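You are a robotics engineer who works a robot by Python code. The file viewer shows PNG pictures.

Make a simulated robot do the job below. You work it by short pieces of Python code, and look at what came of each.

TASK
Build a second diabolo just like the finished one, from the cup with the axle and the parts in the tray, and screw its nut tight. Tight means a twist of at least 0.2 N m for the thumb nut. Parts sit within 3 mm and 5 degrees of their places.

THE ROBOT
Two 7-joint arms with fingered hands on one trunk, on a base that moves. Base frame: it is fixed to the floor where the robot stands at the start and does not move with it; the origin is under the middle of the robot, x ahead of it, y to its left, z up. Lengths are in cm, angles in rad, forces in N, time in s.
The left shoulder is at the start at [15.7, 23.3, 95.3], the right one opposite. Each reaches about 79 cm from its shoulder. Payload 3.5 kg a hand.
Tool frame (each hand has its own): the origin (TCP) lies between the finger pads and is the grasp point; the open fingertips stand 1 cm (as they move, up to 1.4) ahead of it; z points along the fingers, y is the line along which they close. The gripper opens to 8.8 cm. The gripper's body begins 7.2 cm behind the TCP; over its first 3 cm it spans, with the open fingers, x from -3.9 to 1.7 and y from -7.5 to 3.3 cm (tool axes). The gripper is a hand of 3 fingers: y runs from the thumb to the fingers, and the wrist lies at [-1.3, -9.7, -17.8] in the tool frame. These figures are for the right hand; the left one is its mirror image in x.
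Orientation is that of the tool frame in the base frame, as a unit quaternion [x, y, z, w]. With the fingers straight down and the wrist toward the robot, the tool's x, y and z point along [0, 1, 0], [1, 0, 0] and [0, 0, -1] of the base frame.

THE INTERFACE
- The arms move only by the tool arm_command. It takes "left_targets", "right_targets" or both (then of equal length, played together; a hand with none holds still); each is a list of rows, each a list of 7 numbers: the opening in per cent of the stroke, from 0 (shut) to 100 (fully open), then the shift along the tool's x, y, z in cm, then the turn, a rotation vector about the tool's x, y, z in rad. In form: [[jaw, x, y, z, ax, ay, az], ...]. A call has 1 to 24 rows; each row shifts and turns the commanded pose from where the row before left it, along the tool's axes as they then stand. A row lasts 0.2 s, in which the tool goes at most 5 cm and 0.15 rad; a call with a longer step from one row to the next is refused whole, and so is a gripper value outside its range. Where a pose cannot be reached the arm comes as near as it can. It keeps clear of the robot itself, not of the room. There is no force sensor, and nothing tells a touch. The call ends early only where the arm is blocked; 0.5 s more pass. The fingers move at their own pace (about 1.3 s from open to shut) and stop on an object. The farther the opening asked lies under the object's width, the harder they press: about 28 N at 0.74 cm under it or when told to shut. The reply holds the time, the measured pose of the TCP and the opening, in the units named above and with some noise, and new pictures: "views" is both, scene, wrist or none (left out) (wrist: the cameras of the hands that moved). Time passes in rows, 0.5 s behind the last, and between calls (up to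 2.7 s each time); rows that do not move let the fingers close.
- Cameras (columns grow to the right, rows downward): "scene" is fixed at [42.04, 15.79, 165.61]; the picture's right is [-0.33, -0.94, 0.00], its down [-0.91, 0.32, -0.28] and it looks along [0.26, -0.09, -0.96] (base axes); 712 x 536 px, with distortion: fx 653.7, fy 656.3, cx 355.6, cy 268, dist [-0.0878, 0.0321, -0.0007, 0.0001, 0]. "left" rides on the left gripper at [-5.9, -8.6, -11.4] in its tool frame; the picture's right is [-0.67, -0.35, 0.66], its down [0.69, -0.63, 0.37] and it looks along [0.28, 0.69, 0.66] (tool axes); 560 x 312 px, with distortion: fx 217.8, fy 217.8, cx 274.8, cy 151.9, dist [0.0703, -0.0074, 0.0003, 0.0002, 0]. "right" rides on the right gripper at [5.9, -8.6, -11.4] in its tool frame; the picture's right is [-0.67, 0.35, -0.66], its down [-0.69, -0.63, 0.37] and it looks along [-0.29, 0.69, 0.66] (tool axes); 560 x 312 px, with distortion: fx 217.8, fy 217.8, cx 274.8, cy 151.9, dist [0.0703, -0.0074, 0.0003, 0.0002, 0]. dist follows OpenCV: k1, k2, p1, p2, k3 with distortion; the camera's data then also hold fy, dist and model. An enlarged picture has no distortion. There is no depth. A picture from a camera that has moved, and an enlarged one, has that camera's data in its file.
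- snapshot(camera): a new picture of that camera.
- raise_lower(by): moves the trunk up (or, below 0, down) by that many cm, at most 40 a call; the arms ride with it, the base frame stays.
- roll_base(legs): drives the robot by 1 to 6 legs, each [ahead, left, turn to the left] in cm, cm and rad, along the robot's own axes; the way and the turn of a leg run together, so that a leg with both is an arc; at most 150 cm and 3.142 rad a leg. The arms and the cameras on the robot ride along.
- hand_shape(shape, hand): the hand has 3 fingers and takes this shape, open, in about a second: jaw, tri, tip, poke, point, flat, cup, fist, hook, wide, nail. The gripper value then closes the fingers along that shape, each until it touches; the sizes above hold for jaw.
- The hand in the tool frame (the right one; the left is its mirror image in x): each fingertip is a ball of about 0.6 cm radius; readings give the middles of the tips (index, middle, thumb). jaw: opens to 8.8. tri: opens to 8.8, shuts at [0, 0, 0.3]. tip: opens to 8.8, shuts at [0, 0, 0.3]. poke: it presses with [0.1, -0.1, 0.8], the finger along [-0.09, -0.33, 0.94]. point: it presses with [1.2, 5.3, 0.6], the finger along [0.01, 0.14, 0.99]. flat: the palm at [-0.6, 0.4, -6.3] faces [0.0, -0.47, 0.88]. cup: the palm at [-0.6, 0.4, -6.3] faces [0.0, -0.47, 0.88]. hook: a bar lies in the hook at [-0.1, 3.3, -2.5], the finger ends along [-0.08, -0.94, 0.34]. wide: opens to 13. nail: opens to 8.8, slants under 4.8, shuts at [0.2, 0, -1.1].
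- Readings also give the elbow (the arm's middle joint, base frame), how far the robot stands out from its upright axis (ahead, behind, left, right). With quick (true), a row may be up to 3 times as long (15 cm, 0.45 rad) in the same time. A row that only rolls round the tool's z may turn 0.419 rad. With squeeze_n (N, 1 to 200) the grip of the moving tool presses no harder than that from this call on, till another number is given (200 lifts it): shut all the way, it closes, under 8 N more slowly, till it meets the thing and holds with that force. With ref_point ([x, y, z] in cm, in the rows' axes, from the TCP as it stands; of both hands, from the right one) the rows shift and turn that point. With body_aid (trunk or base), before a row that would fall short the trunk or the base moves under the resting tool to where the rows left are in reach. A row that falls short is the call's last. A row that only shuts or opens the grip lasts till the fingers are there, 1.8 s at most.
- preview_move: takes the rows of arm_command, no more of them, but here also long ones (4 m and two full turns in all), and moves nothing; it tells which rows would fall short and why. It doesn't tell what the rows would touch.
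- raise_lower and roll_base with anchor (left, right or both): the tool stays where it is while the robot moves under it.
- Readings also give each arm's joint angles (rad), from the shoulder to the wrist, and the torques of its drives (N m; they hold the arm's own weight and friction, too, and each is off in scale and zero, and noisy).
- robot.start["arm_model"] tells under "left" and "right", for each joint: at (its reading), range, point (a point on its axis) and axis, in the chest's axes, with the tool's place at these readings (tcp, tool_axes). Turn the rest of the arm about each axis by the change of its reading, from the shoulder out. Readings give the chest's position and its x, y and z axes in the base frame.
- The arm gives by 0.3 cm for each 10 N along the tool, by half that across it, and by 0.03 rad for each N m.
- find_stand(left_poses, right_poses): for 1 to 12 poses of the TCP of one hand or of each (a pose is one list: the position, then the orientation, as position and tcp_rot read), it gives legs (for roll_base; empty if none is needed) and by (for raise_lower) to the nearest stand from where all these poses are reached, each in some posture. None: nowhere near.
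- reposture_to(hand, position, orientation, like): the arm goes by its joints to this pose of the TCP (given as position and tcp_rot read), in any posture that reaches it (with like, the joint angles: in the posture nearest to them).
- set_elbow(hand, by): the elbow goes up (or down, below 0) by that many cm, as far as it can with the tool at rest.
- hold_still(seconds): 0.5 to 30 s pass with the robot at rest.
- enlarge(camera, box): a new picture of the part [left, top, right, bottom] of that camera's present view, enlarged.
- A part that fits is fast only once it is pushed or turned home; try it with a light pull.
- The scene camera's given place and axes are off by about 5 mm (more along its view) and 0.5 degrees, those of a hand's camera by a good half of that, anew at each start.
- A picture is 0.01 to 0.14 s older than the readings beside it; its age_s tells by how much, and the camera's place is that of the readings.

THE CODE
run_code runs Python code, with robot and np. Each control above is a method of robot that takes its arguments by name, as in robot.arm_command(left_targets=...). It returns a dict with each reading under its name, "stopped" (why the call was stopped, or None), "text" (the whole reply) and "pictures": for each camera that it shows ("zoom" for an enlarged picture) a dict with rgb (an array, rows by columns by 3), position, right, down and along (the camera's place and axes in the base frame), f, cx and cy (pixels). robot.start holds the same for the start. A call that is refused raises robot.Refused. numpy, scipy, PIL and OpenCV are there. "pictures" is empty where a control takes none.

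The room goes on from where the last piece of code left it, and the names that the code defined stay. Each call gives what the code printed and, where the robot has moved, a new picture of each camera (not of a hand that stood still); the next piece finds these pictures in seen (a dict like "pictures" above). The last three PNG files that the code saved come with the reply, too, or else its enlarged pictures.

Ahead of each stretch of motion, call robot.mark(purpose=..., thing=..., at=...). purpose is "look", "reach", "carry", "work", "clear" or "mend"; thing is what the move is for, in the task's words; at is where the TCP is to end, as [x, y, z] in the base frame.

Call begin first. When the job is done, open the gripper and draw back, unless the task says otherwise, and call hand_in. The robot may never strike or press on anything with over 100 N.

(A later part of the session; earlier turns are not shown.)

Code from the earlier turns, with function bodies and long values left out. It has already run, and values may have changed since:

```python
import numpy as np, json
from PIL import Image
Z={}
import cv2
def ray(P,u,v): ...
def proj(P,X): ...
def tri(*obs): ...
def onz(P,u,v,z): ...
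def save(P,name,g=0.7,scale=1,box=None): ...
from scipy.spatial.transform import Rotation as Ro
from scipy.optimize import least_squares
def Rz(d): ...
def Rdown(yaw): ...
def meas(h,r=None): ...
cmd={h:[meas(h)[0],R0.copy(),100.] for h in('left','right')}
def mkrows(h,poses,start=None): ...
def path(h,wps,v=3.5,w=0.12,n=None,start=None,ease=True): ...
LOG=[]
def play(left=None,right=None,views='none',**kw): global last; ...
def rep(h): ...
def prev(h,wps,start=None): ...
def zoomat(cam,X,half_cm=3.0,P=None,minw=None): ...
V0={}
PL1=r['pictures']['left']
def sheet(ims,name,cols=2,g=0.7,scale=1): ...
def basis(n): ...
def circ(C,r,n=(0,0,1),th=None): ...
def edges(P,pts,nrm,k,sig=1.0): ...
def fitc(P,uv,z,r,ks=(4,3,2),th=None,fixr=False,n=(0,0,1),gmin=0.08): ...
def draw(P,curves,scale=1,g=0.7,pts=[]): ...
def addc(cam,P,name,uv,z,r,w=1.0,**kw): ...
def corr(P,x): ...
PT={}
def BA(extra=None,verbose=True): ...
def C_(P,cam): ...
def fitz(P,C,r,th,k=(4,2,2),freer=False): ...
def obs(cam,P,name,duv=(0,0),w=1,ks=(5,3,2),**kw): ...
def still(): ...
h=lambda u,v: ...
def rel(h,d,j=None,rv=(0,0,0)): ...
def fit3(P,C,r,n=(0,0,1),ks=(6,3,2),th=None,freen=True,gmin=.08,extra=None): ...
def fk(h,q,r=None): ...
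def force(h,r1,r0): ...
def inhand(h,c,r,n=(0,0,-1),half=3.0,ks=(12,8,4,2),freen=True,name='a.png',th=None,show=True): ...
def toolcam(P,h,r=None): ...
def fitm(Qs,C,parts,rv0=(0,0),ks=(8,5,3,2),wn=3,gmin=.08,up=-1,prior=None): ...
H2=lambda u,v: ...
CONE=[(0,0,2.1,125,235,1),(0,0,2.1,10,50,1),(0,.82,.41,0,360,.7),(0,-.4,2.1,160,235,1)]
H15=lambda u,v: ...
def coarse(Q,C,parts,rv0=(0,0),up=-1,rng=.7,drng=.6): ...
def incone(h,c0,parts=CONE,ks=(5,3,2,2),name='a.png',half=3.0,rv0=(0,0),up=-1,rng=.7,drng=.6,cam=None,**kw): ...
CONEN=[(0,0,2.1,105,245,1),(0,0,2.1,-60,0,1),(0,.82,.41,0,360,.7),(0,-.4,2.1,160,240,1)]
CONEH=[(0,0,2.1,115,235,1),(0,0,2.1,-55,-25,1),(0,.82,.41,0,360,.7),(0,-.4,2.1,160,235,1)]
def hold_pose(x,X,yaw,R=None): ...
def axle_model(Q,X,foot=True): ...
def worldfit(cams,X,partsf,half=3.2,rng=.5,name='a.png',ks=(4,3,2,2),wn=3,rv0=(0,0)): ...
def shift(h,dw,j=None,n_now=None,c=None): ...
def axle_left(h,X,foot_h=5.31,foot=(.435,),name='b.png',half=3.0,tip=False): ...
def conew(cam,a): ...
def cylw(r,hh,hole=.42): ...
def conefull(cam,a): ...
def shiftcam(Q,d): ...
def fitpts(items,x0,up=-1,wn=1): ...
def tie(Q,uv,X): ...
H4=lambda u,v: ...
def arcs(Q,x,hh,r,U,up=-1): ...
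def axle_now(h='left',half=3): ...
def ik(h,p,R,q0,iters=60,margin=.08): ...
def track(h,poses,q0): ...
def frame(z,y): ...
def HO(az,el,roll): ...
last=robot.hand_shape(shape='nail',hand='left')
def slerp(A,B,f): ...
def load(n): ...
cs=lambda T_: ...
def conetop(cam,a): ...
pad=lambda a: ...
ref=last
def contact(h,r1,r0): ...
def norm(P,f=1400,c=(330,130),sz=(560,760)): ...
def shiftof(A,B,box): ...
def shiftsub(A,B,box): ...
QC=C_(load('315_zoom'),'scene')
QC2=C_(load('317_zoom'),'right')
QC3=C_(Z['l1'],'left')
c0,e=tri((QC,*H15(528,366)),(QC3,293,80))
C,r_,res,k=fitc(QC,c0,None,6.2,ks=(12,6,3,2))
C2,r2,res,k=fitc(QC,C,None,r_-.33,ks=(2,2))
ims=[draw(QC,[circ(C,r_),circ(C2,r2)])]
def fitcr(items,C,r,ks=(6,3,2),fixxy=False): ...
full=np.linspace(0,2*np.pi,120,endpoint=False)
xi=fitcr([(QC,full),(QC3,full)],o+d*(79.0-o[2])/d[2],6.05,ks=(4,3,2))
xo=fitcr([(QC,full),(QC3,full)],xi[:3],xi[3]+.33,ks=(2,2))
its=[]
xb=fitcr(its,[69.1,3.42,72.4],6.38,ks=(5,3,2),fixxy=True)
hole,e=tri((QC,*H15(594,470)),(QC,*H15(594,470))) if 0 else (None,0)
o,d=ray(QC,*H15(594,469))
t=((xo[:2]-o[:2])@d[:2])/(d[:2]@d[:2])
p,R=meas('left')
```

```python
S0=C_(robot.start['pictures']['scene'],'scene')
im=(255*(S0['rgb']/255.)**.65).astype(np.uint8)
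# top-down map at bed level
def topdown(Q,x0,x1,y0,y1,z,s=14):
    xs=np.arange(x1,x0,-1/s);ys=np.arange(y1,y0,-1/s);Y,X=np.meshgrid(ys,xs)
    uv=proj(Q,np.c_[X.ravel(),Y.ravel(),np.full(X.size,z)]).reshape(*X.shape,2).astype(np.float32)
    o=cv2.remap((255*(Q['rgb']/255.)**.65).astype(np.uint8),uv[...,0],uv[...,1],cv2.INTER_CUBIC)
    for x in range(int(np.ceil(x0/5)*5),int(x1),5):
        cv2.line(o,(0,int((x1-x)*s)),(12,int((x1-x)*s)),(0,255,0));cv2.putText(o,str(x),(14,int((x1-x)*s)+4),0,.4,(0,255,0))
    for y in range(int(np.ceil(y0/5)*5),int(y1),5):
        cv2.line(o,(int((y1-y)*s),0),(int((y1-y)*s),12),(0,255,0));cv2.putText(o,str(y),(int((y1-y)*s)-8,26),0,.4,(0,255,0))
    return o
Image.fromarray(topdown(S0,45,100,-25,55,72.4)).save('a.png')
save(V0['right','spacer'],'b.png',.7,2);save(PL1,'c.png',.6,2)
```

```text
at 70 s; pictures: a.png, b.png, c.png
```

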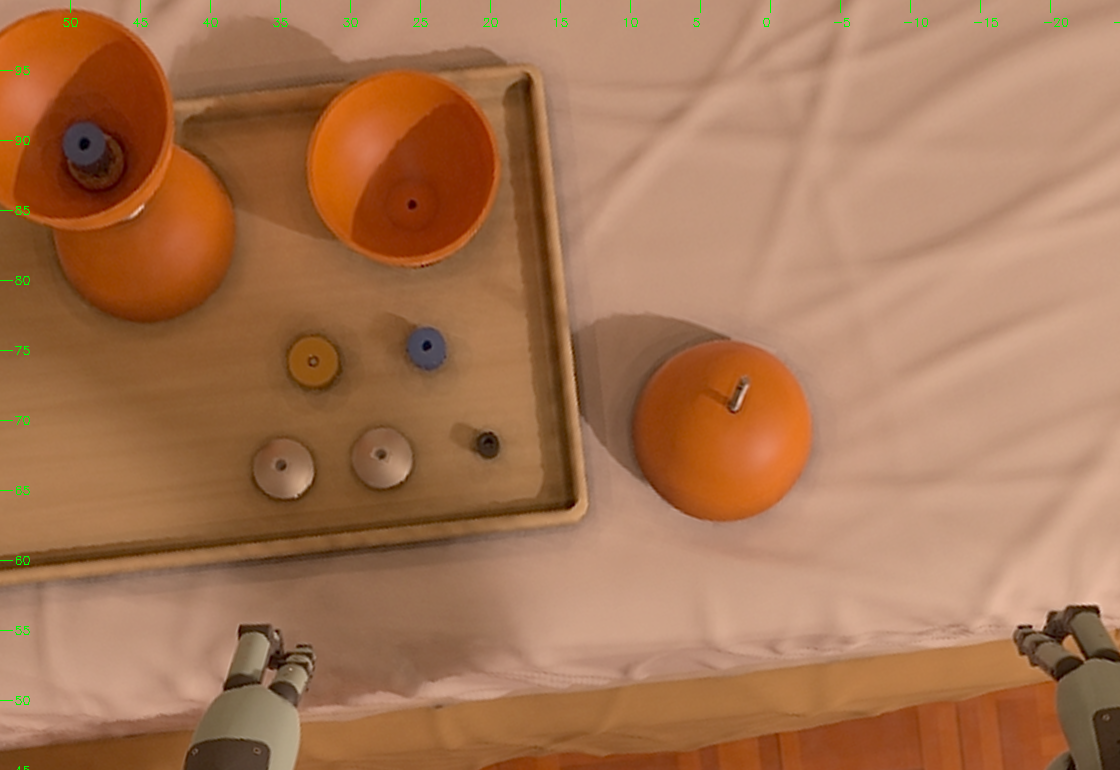

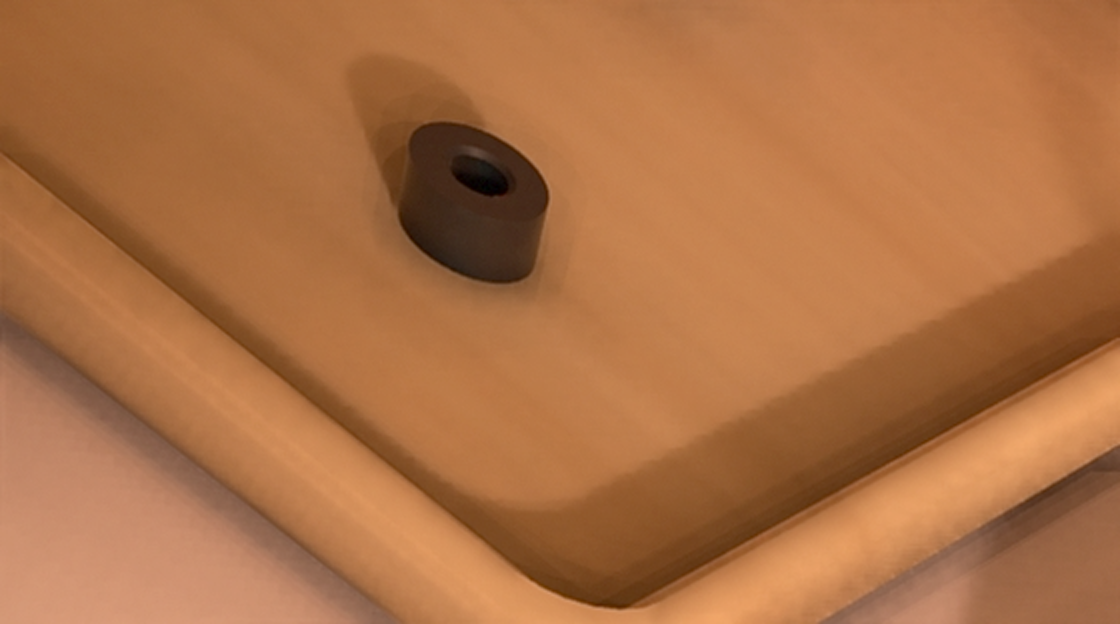

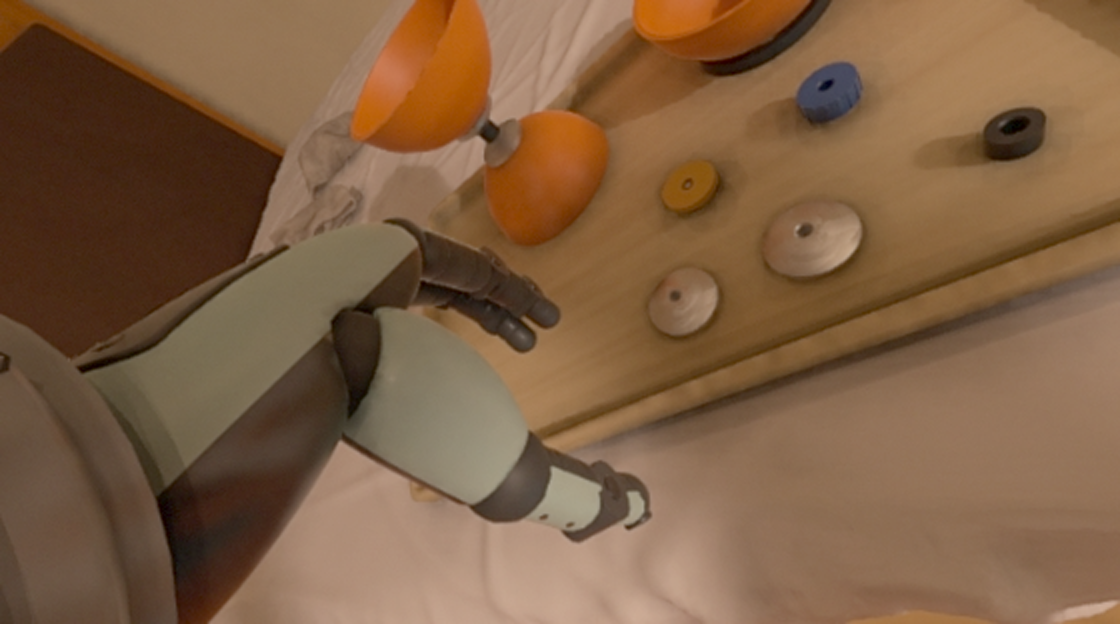

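```python
robot.mark(purpose='mend',thing='second cone washer',at=[63.5,-8,72.2])
p0,Rt,_=cmd['left']
r=play(left=path('left',[(np.r_[p0[:2],74.2],Rt,54.5),([60.5,-5,74.2],Rt,54.5),([63.5,-8.5,73.4],Rt,54.5),([63.5,-8.5,72.25],Rt,54.5)],v=1.5))
p,R=meas('left');print('tips world',[p+R@t for t in np.array(last['left_fingertips'])]);contact('left',last,ref)
```

```text
left p [63.49 -8.89 72.74] err [-0.01 -0.39  0.49] rot err deg [-0.14  0.   -0.2 ] gap 4.81 
  tips [[0.02, 2.88, -1.18], [0.69, -0.24, -3.97], [0.01, -3.02, -1.1]] 
  q [1.737, 0.4, -1.0, 1.152, 1.751, -1.407, 0.197] elbow [45.21, 22.16, 89.02]
tips world [array([ 64.48, -11.72,  73.57]), array([64.22, -8.88, 76.71]), array([62.58, -6.17, 74.19])]
dt [-1.28 -1.26 -2.53 -0.11 -0.02 -0.55 -0.1 ] F tool [ 1.2  -2.36 -3.59] M tool [-0.72 -0.13 -0.05] sd [1.02 1.05 0.61 0.21 0.2  0.07] lever cm x,y -3.656689033908147 19.96413366952467
at 73 s; pictures: scene, left
```

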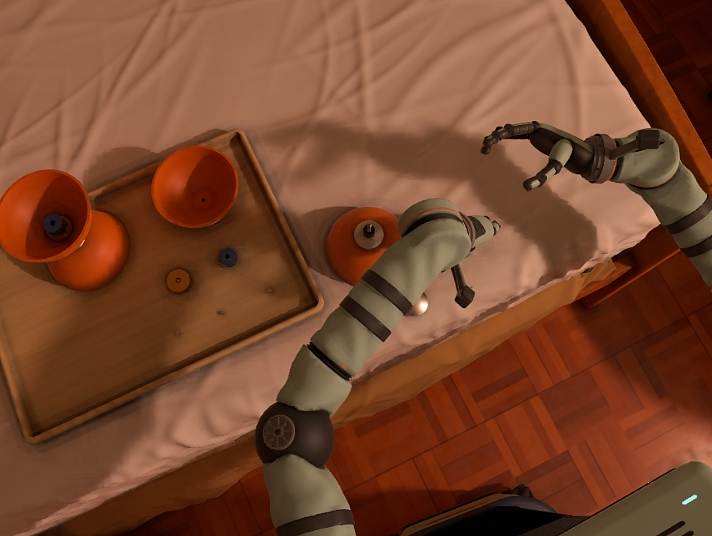

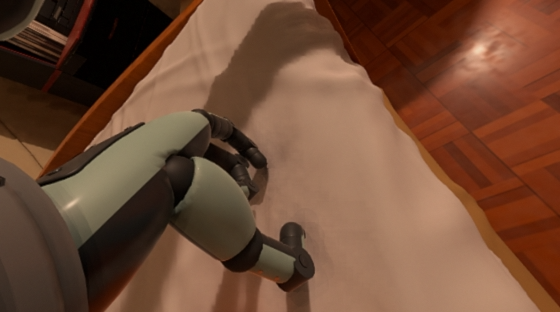

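```python
Rt=cmd['left'][1];tipI=np.array([0,3.0,-1.13])
def tcp_for(X,Rr,t=tipI): return np.array(X,float)-Rr@t
robot.mark(purpose='mend',thing='second cone washer',at=list(tcp_for([53,-4.5,73.1],Rt)))
r=play(left=path('left',[(cmd['left'][0]+[0,0,1.6],Rt,54.5),(tcp_for([60,-9,74.7],Rt),Rt,54.5),(tcp_for([55.5,-6,74.4],Rt),Rt,54.5),(tcp_for([55.5,-6,73.9],Rt),Rt,54.5)],v=1.8))
ref=last
for xx in [55.5,54.7,53.9,53.1,52.3,51.5,50.7]:
    a={'left_targets':mkrows('left',[(tcp_for([xx,-6,73.05],Rt),Rt,54.5)])}
    last=robot.arm_command(**a);LOG.append(last);cmd['left']=[tcp_for([xx,-6,73.05],Rt),Rt,54.5]
    p,R=meas('left');F=force('left',last,ref)[0];print(xx,p+R@tipI,F)
    if F[2]<2.5 and xx<55: break
```

```text
left p [54.39 -3.2  73.32] err [-0.1  -0.14  0.18] rot err deg [ 0.09  0.04 -0.21] gap 4.89 
  tips [[0.0, 2.95, -1.0], [0.69, -0.24, -3.97], [0.01, -3.02, -1.1]] 
  q [1.623, 0.693, -1.03, 1.768, 1.712, -1.447, 0.545] elbow [44.01, 31.08, 88.28]
55.5 [55.41 -6.44 73.52] [ 0.57 -0.85  2.2 ]
54.7 [54.6  -6.28 73.35] [ 2.92 -1.86  4.49]
53.9 [53.69 -6.24 73.24] [ 0.36 -1.17  1.9 ]
at 77 s; pictures: scene, left
```

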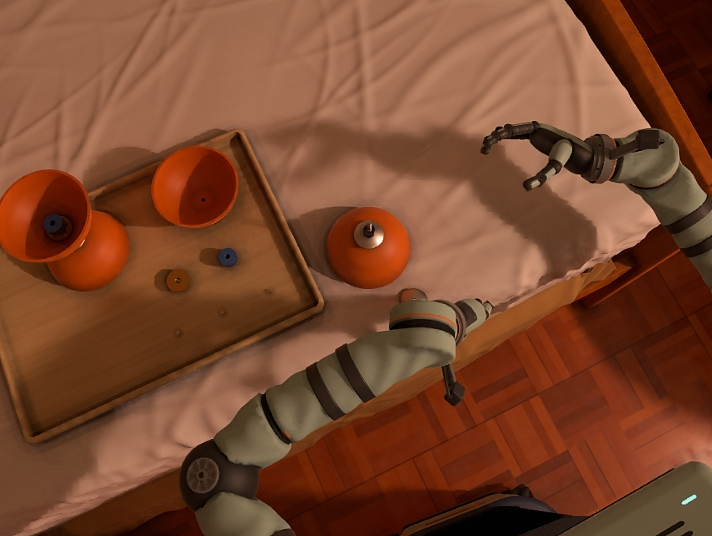

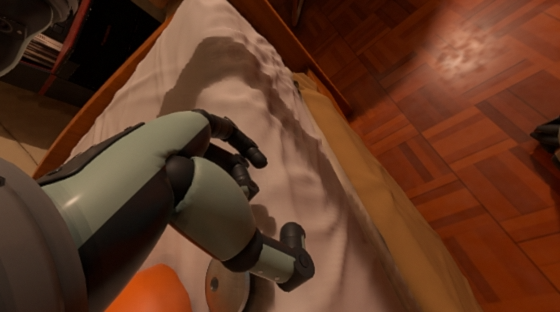

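```python
def go(X,Rr=None,j=54.5,t=tipI):
    global last
    Rr=Rt if Rr is None else Rr
    last=robot.arm_command(left_targets=mkrows('left',[(tcp_for(X,Rr,t),Rr,j)]));LOG.append(last);cmd['left']=[tcp_for(X,Rr,t),Rr,j]
    p,R=meas('left');F=force('left',last,ref)[0];pf=fk('left',last['left_joint angles'],ref);print(X,p+R@t,'fk',pf[0]+pf[1]@t,'F',F);return F
for r_ in LOG[-4:]:
    pf=fk('left',r_['left_joint angles'],ref);print(pf[0]+pf[1]@tipI)
for zz in(72.7,72.35,72.0):
    F=go([53.9,-6,zz])
    if F[2]>5: break
```

```text
[55.05 -6.32 74.38]
[55.21 -6.44 73.84]
[54.47 -6.44 73.84]
[53.56 -6.36 73.61]
[53.9, -6, 72.7] [53.74 -6.19 73.02] fk [53.52 -6.37 73.3 ] F [-1.06 -2.13  1.15]
[53.9, -6, 72.35] [53.63 -6.23 72.76] fk [53.45 -6.44 73.05] F [-2.61 -1.49  6.04]
at 78 s; pictures: scene, left
```

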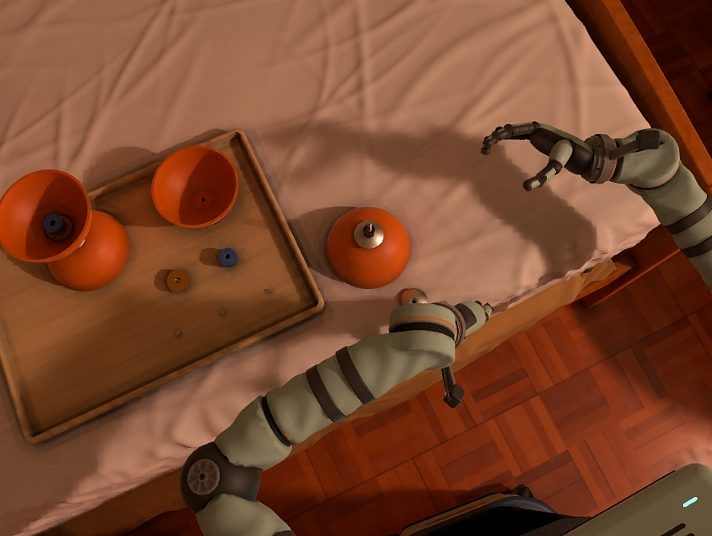

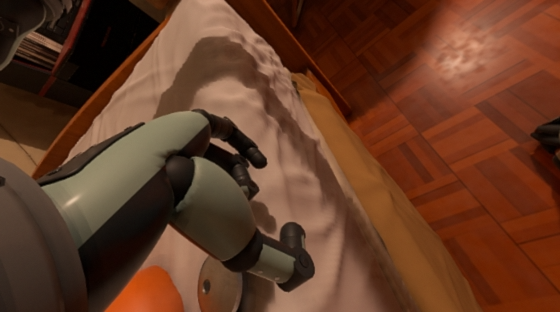

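```python
F=go([53.2,-6,72.35])
if F[2]<4:
    for zz in(71.95,71.5,71.0):
        F=go([53.2,-6,zz])
        if F[2]>4.5: break
save(zoomat('left',meas('left')[0]+[0,0,1],5),'a.png',.7,2)
```

```text
[53.2, -6, 72.35] [53.17 -6.31 72.44] fk [52.8  -6.48 72.93] F [ 0.61 -0.84 -0.24]
[53.2, -6, 71.95] [53.12 -6.07 72.12] fk [52.84 -6.29 72.49] F [ 0.79 -0.88 -0.49]
[53.2, -6, 71.5] [53.   -6.12 71.88] fk [52.93 -6.3  72.23] F [0.46 0.14 6.09]
at 80 s; pictures: scene, left, a.png
```

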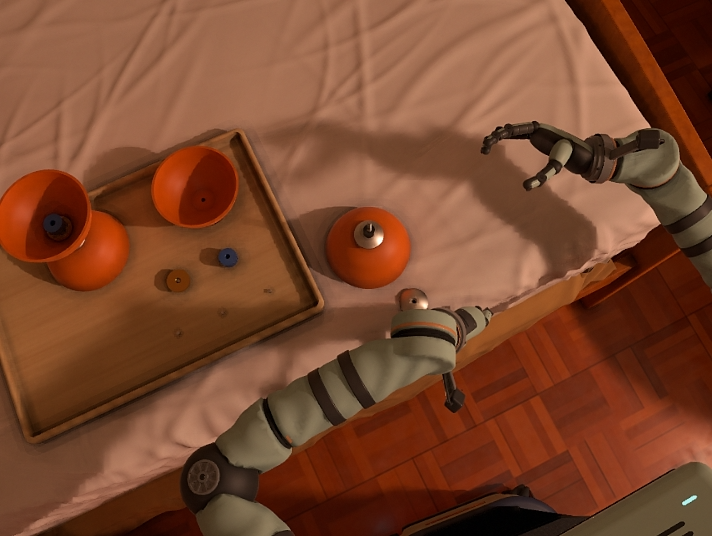

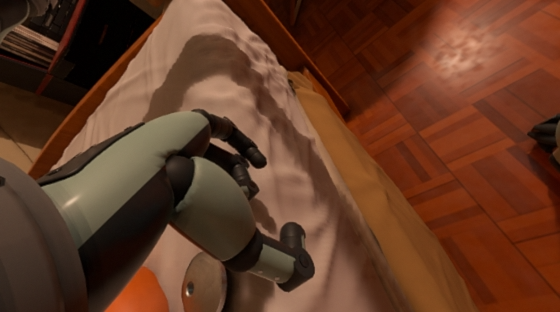

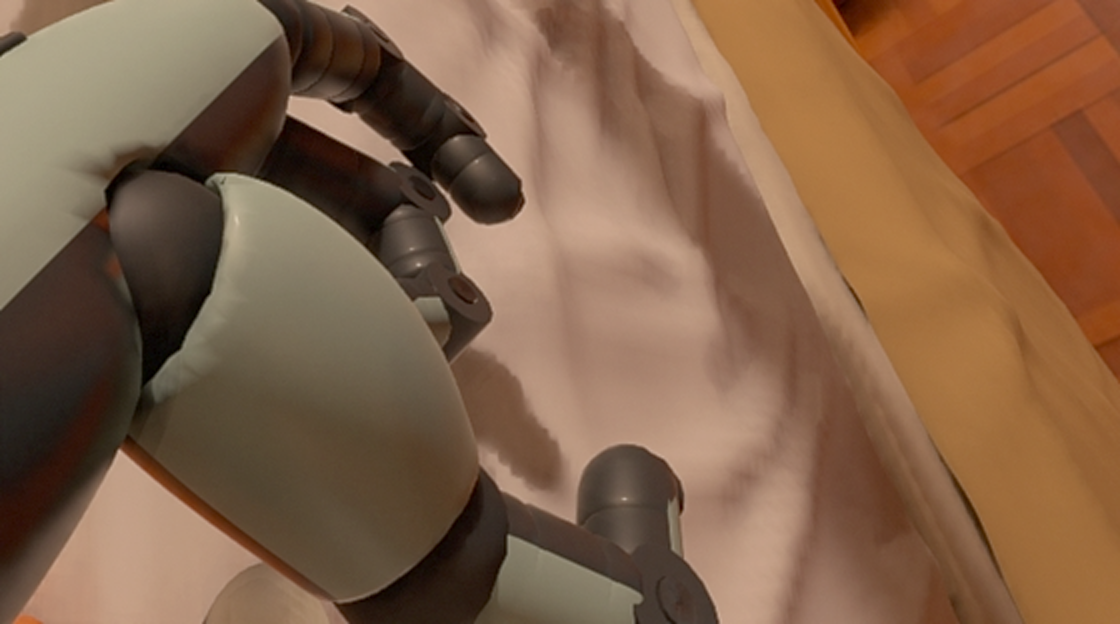

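```python
def Rx(d): return Ro.from_euler('x',d,degrees=True).as_matrix()
RS=Rdown(6.2)@Rx(-32);tipT=np.array([0,-3.03,-1.1])
EU=np.array([np.cos(np.radians(6.2)),np.sin(np.radians(6.2)),0]);EV=np.array([-EU[1],EU[0],0])
C0=np.array([59.0,.65,0])
def W(s,z,v=0): return C0+EU*s+EV*v+[0,0,z]
wps=[(cmd['left'][0]+[-1,0,3.5],Rt,54.5),(tcp_for(W(-7.5,74.5),RS,tipT),RS,54.5),(tcp_for(W(-7.2,71.5),RS,tipT),RS,54.5)]
pl=path('left',wps,v=2,w=.125);print(len(pl))
r=robot.preview_move(left_targets=mkrows('left',pl));print(r['text'])
q,e,m,t=track('left',pl,last['left_joint angles']);print(q,e,m,fk('left',q)[3][[3,5]])
RS2=Rdown(6.2)@Rx(-20)
prev('left',wps+[(tcp_for(W(-3.5,76),RS,tipT),RS,54.5),(tcp_for(W(0,74),RS2,np.array([0,4.1,0])),RS2,80),(tcp_for(W(-4,74),RS2,np.array([0,4.1,0])),RS2,80)])
```

```text
18
every row is in reach
left fingertips at the last pose, as now bent (base frame): [[56.9, 0.3, 74.8], [52.5, 0.5, 75.5], [51.9, -0.3, 71.7]]
[ 1.24  0.43 -1.11  2.08  0.61 -2.43  2.29] 0.0016832495974245687 0.2949125175305638 [[38.56 27.45 75.3 ]
 [37.31 -0.43 82.13]]
every row is in reach
left fingertips at the last pose, as now bent (base frame): [[53.6, -0.1, 74.8], [49.5, 0.2, 76.4], [48.0, -0.7, 72.8]]
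at 80 s; pictures: scene
```

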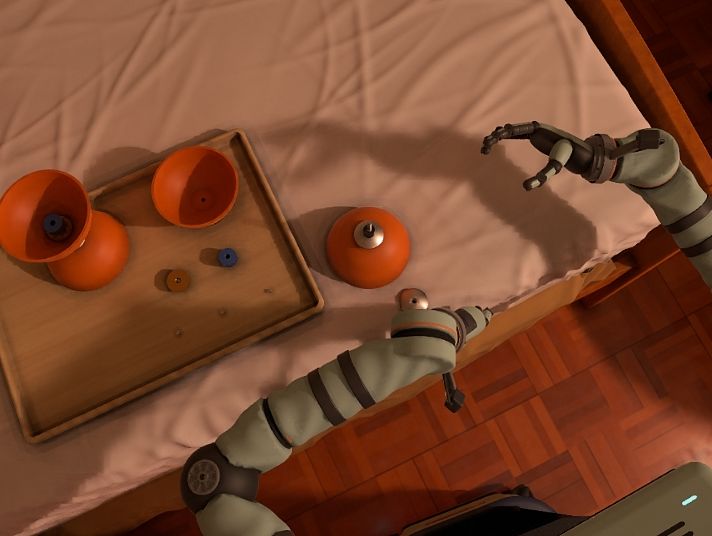

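```python
print(wps)
print(cmd)
r=robot.snapshot(camera='scene'); P=r['pictures']['scene']
from PIL import Image
Image.fromarray(P['rgb']).save('a_scene.png')
r2=robot.snapshot(camera='left'); Image.fromarray(r2['pictures']['left']['rgb']).resize((1120,624)).save('a_left.png')
r3=robot.snapshot(camera='right'); Image.fromarray(r3['pictures']['right']['rgb']).resize((1120,624)).save('a_right.png')
print(r['text'])
```

```text
[(array([51.19, -3.06, 74.24]), array([[ 0.95,  0.32, -0.04],
       [ 0.33, -0.94,  0.11],
       [-0.  , -0.12, -0.99]]), 54.5), (array([54.68,  0.18, 75.17]), array([[-0.11,  0.84,  0.53],
       [ 0.99,  0.09,  0.06],
       [ 0.  ,  0.53, -0.85]]), 54.5), (array([54.98,  0.21, 72.17]), array([[-0.11,  0.84,  0.53],
       [ 0.99,  0.09,  0.06],
       [ 0.  ,  0.53, -0.85]]), 54.5)]
{'left': [array([52.19, -3.06, 70.74]), array([[ 0.95,  0.32, -0.04],
       [ 0.33, -0.94,  0.11],
       [-0.  , -0.12, -0.99]]), 54.5], 'right': [array([ 68.54, -14.34,  89.51]), array([[ 0.22,  0.94, -0.25],
       [-0.15,  0.29,  0.94],
       [ 0.96, -0.17,  0.21]]), 72]}
taken
at 80 s; pictures: a_scene.png, a_left.png, a_right.png
```

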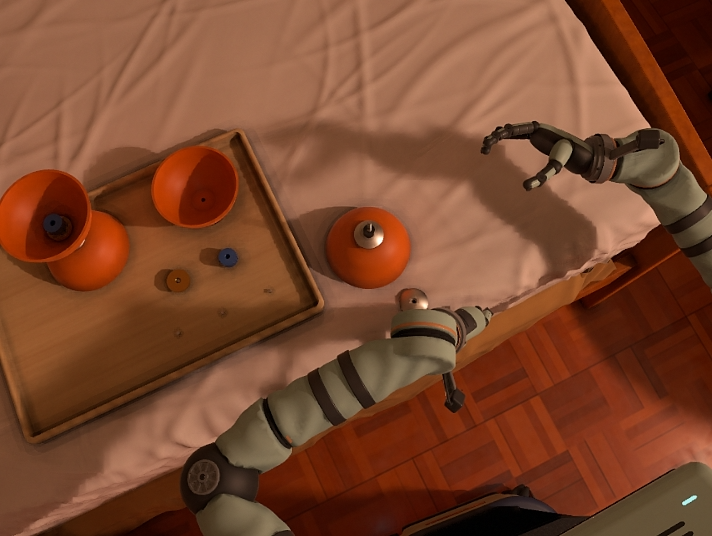

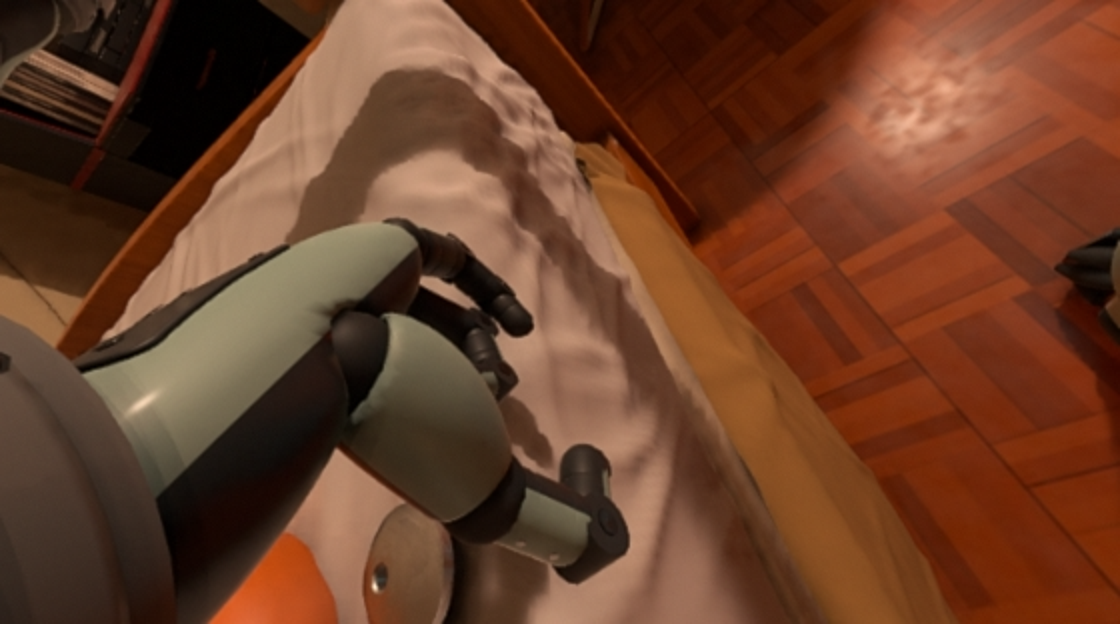

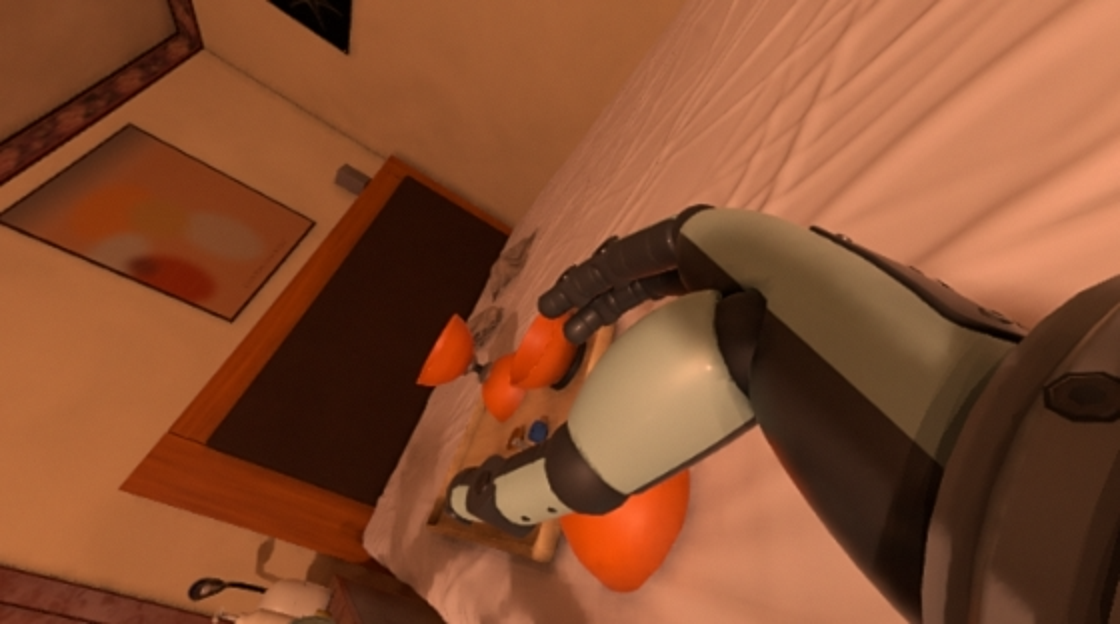

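```python
robot.mark(purpose='mend',thing='second cone',at=[55.0,0.2,72.2])
print(len(pl))
r=play(left=pl)
ref=last
p,R=meas('left');print('thumb',p+R@tipT,'want',W(-7.2,71.5))
print(last['left_joint torques'])
```

```text
18
left p [55.    0.1  72.05] err [ 0.02 -0.11 -0.12] rot err deg [ 0.12 -0.14  0.16] gap 4.85 
  tips [[0.04, 3.03, -1.1], [0.66, -0.33, -3.91], [0.01, -3.02, -1.1]] 
  q [1.295, 0.449, -1.162, 2.087, 0.702, -2.498, 2.407] elbow [39.51, 27.37, 76.67]
thumb [51.87 -0.25 71.37] want [51.84 -0.13 71.5 ]
[9.85, 1.49, 4.86, 2.7, -0.36, -0.28, 0.03]
at 84 s; pictures: scene, left
```

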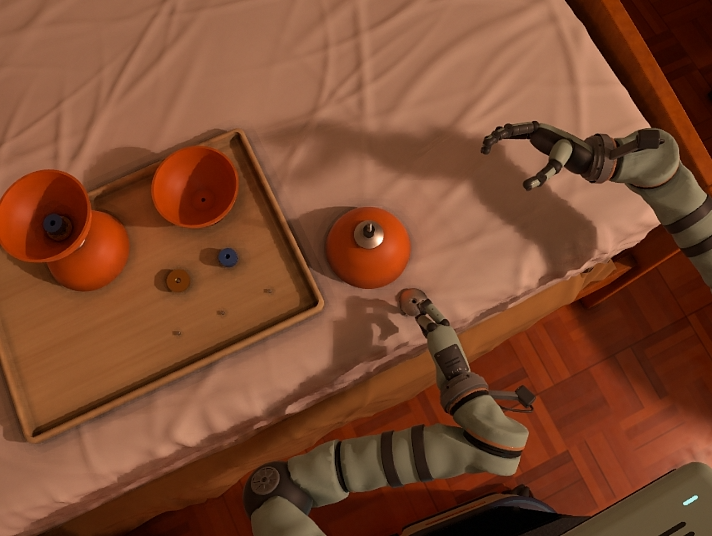

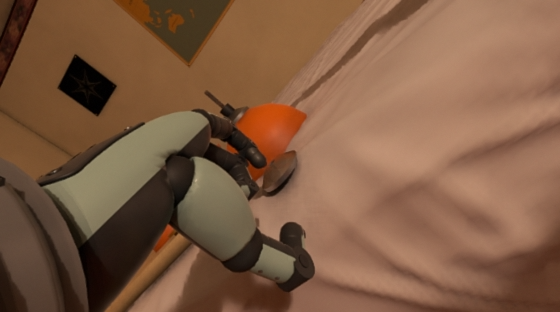

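```python
for s in [-6.6,-6.3,-6.0,-5.7,-5.4,-5.1,-4.8,-4.5]:
    F=go(W(s,71.6),RS,54.5,tipT)
    print('   s',s,last['left_fingertips'][2])
    if np.linalg.norm(F)>4.5: break
Z=zoomat('left',W(-3,73),5);save(Z,'a.png',.7,2)
```

```text
[52.44 -0.06 71.6 ] [52.38 -0.32 71.61] fk [52.15 -0.35 72.09] F [-0.55  0.47 -0.24]
   s -6.6 [0.01, -3.02, -1.1]
[52.74 -0.03 71.6 ] [52.74 -0.28 71.69] fk [52.49 -0.24 72.01] F [-2.25  0.92  0.51]
   s -6.3 [0.01, -3.02, -1.1]
[53.04  0.   71.6 ] [53.05 -0.35 71.77] fk [52.69 -0.37 72.05] F [-4.53  1.4  -0.41]
   s -6.0 [0.0, -3.09, -1.13]
at 86 s; pictures: scene, left, a.png
```

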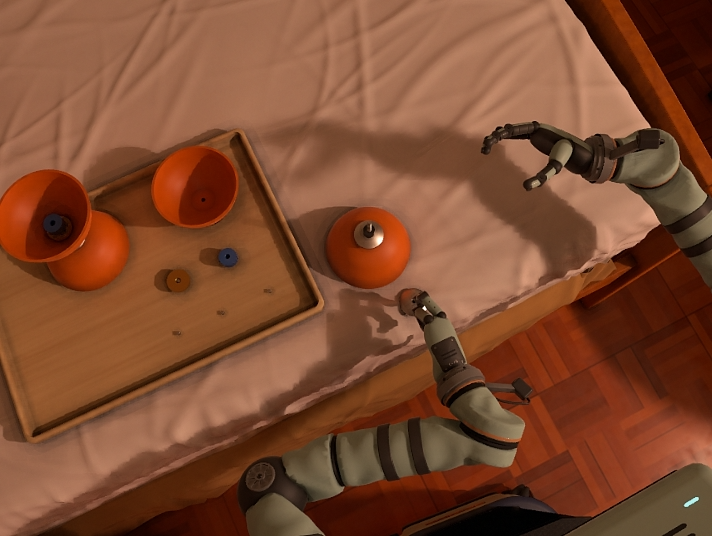

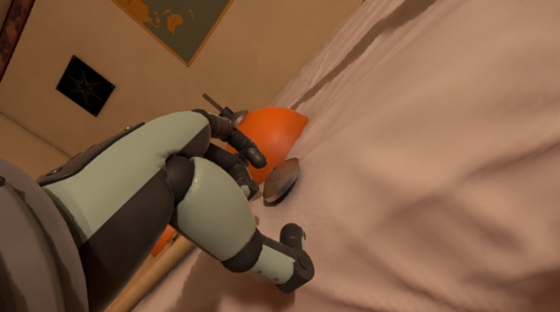

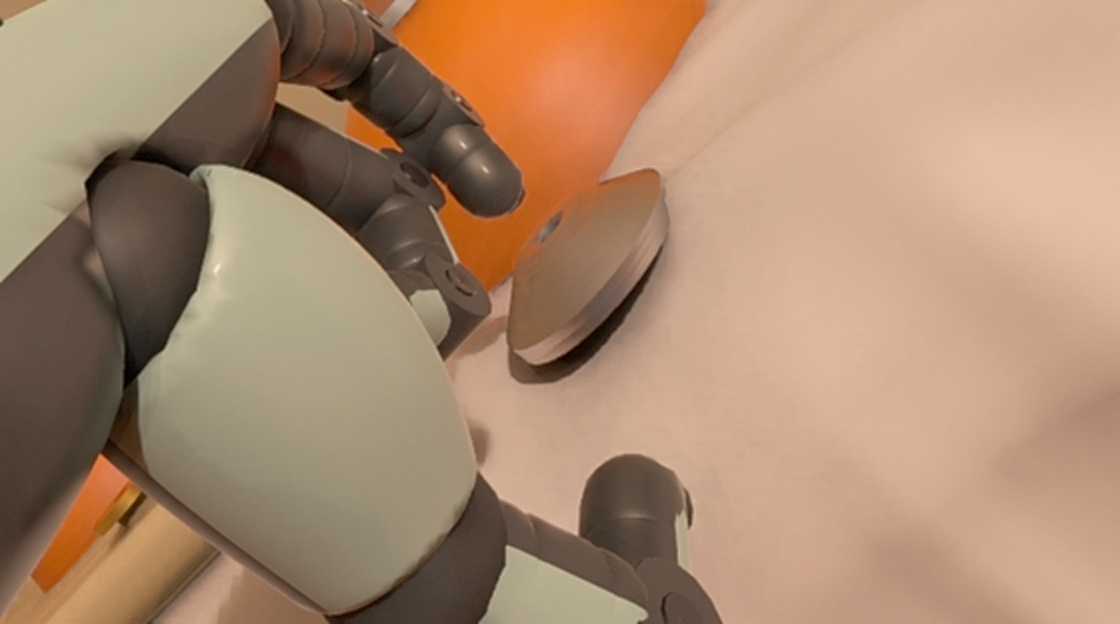

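```python
tipI2=np.array([0,4.1,0.0])
robot.mark(purpose='mend',thing='second cone',at=list(np.round(tcp_for(W(0,74.7),RS2,tipI2),1)))
pl=path('left',[(tcp_for(W(0,74.7),RS2,tipI2),RS2,80)],n=4)
r=play(left=pl)
r=play(left=[pl[-1]])
ref=last
p,R=meas('left');tI=np.array(last['left_fingertips'][0]);print('index',p+R@tI,'thumb',p+R@np.array(last['left_fingertips'][2]))
print(CONE,CONEN,CONEH)
x,n=worldfit(['left','scene'],W(0,72.8),lambda c,a: conetop(c,a) if c=='scene' else [(0,2.1,a-110,a+110,1),(-.42,2.1,a-70,a+70,.7),(.82,.41,0,360,.7)],name='a.png');print(x,n)
Z=zoomat('left',W(0,73.5),3);save(Z,'b.png',.7,2)
```

```text
left p [55.21 -0.   73.48] err [ 0.04 -0.23  0.18] rot err deg [-0.26  0.09 -0.07] gap 7.06 
  tips [[0.02, 4.05, 0.2], [0.66, -0.33, -3.91], [-0.02, -4.18, 0.18]] 
  q [1.281, 0.405, -0.951, 2.079, 0.976, -2.566, 2.328] elbow [39.29, 26.38, 76.57]
left p [55.21 -0.   73.47] err [ 0.04 -0.23  0.17] rot err deg [-0.18  0.01 -0.06] gap 7.06 
  tips [[0.02, 4.05, 0.2], [0.66, -0.33, -3.91], [-0.02, -4.18, 0.18]] 
  q [1.281, 0.405, -0.953, 2.079, 0.974, -2.566, 2.33] elbow [39.29, 26.38, 76.57]
index [59.06  0.44 74.67] thumb [51.37 -0.44 71.87]
[(0, 0, 2.1, 125, 235, 1), (0, 0, 2.1, 10, 50, 1), (0, 0.82, 0.41, 0, 360, 0.7), (0, -0.4, 2.1, 160, 235, 1)] [(0, 0, 2.1, 105, 245, 1), (0, 0, 2.1, -60, 0, 1), (0, 0.82, 0.41, 0, 360, 0.7), (0, -0.4, 2.1, 160, 240, 1)] [(0, 0, 2.1, 115, 235, 1), (0, 0, 2.1, -55, -25, 1), (0, 0.82, 0.41, 0, 360, 0.7), (0, -0.4, 2.1, 160, 235, 1)]
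coarse [59.18  0.7  72.77] [0.11, 0.11]
centre [59.24  0.65 72.75] tilt deg about x,y [-3.5  -3.24] res 0.48 inl 263 / 454 sd [0. 0. 0.] [0.15 0.15]
[59.24  0.65 72.75 -0.06 -0.06] [-0.06  0.06  1.  ]
at 87 s; pictures: scene, left, a.png, b.png
```

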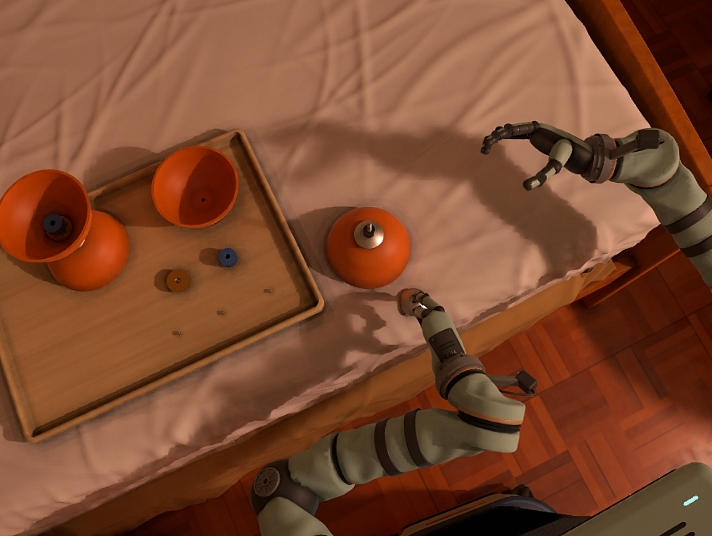

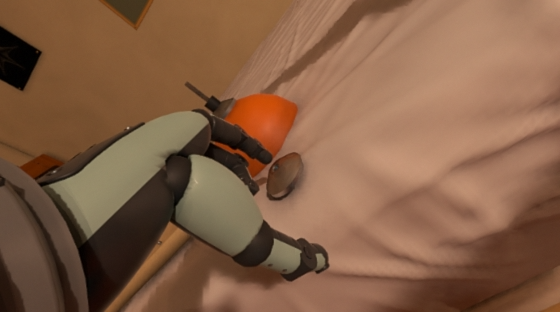

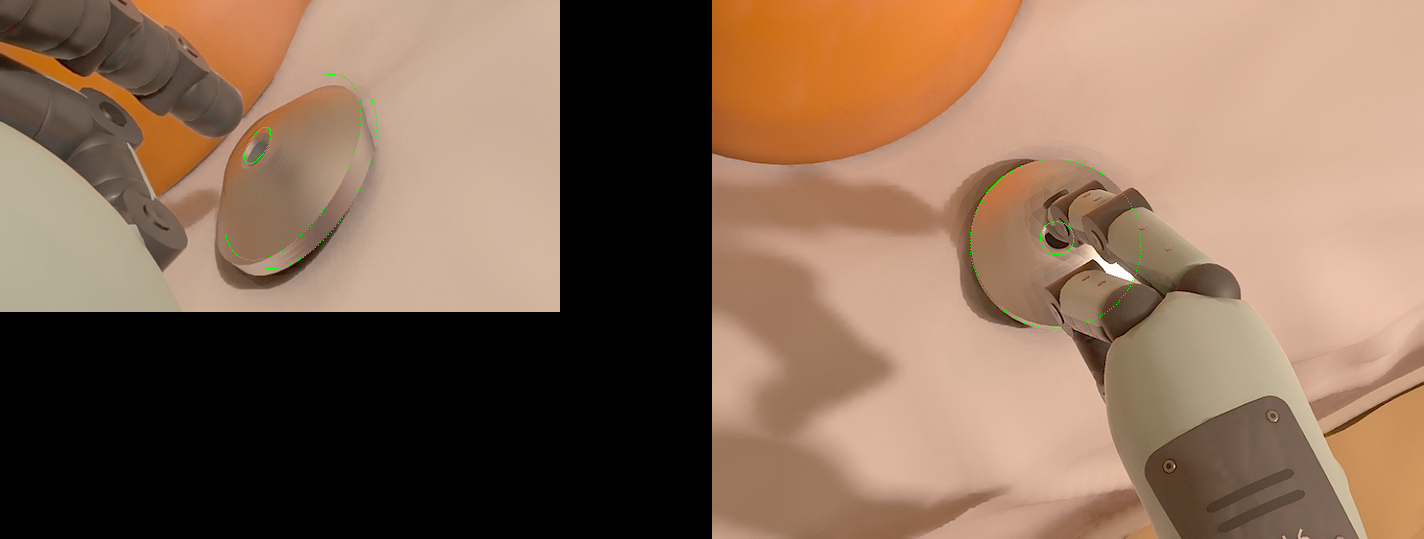

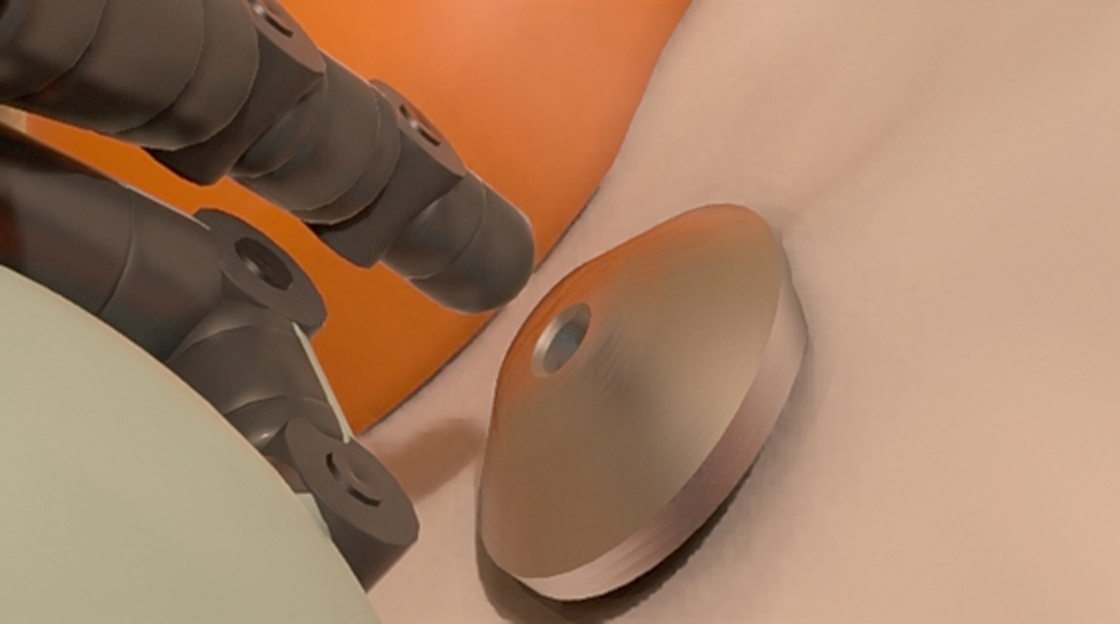

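```python
def conel(X,name='a.png',wn=.3,rv0=(0,0),rng=.4,half=3.0,lo=-85,hi=75,lo2=-80,hi2=35,hole=True,drng=.4):
    Q=C_(zoomat('left',X,half),'left');d=Q['position']-X;a=np.degrees(np.arctan2(d[1],d[0]))
    parts=[(0,0,2.1,a+lo,a+hi,1),(0,-.42,2.1,a+lo2,a+hi2,1)]+([(0,.82,.41,0,360,.7)] if hole else [])
    c=coarse(Q,X,parts,up=1,rng=rng,drng=drng,rv0=rv0)
    x,n,cv_=fitm([Q],c,parts,ks=(4,3,2,2),up=1,wn=wn,rv0=rv0)
    im=draw(Q,cv_[0],2,.6)
    p,R=meas('left')
    for k in (0,2):
        t=p+R@np.array(last['left_fingertips'][k]);u,v=proj(Q,t);dd=(t-Q['position'])@Q['along']
        cv2.circle(im,(int(u*2),int(v*2)),int(2*.6*Q['f']/dd),(0,255,255),1)
    save(im,name,1);print('  s,v',(x[:3]-C0)@EU,(x[:3]-C0)@EV,'tilt inward-up deg',np.degrees(np.arcsin(-n@EU)));return x,n
x,n=conel(W(0,72.8))
```

```text
centre [59.08  0.76 72.75] tilt deg about x,y [0.07 0.11] res 0.24 inl 206 / 225 sd [0.02 0.01 0.01] [0.14 0.12]
  s,v 0.09638490713126403 0.10472190451154807 tilt inward-up deg -0.09883639241973372
at 87 s; pictures: a.png
```

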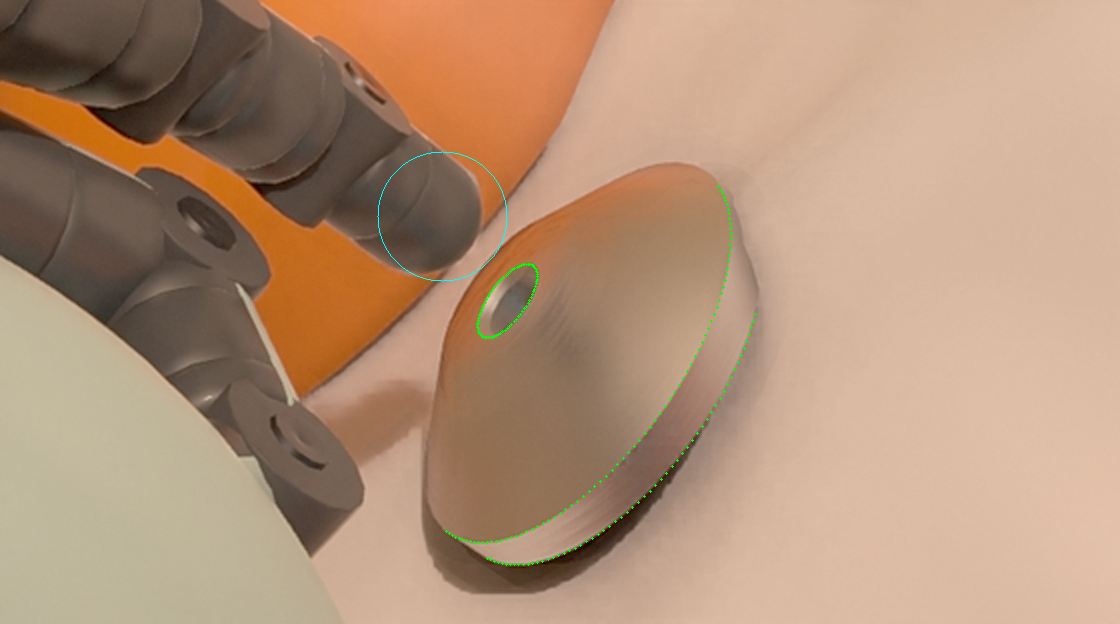

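```python
def st(dw,j=None):
    global last
    ps=shift('left',dw,j)
    last=robot.arm_command(left_targets=mkrows('left',[ps]));LOG.append(last);cmd['left']=list(ps)
    p,R=meas('left');F=force('left',last,ref)[0];tp=np.array(last['left_fingertips'])
    I=p+R@tp[0];T=p+R@tp[2]
    print('I',I,'sv',round((I-C0)@EU,2),round((I-C0)@EV,2),tp[0],'T sv',round((T-C0)@EU,2),round((T-C0)@EV,2),round(T[2],2),tp[2],'F',F,last['stopped']);return F
st([0.07,0.3,-0.5])
for i in range(5):
    F=st([0,0,-0.15])
    if F[2]>1.8: break
x,n=conel(W(0,72.8))
```

```text
I [59.03  0.75 74.28] sv 0.04 0.1 [0.02 4.05 0.2 ] T sv -7.7 0.05 71.46 [-0.02 -4.18  0.18] F [ 1.25 -0.26 -0.6 ] None
I [58.99  0.84 74.15] sv 0.01 0.19 [0.02 4.05 0.2 ] T sv -7.73 0.14 71.33 [-0.02 -4.18  0.18] F [-0.62  0.69  0.35] None
I [59.09  0.73 73.89] sv 0.09 0.07 [0.02 4.05 0.2 ] T sv -7.64 0.02 71.07 [-0.02 -4.18  0.18] F [-0.19 -0.07  0.52] None
I [59.28  0.87 73.79] sv 0.3 0.19 [0.02 4.2  0.26] T sv -7.58 0.14 70.96 [-0.02 -4.18  0.18] F [ 0.11 -0.27  1.37] None
I [59.3   0.74 73.63] sv 0.31 0.05 [-0.08  4.27  0.36] T sv -7.67 0.09 70.84 [-0.02 -4.18  0.18] F [-1.07  0.04  4.65] None
centre [59.27  0.81 72.59] tilt deg about x,y [-0.35  1.02] res 0.25 inl 198 / 226 sd [0.02 0.01 0.01] [0.17 0.15]
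  s,v 0.2901124647750544 0.130791759932471 tilt inward-up deg -1.0541701642529842
at 90 s; pictures: scene, left, a.png
```

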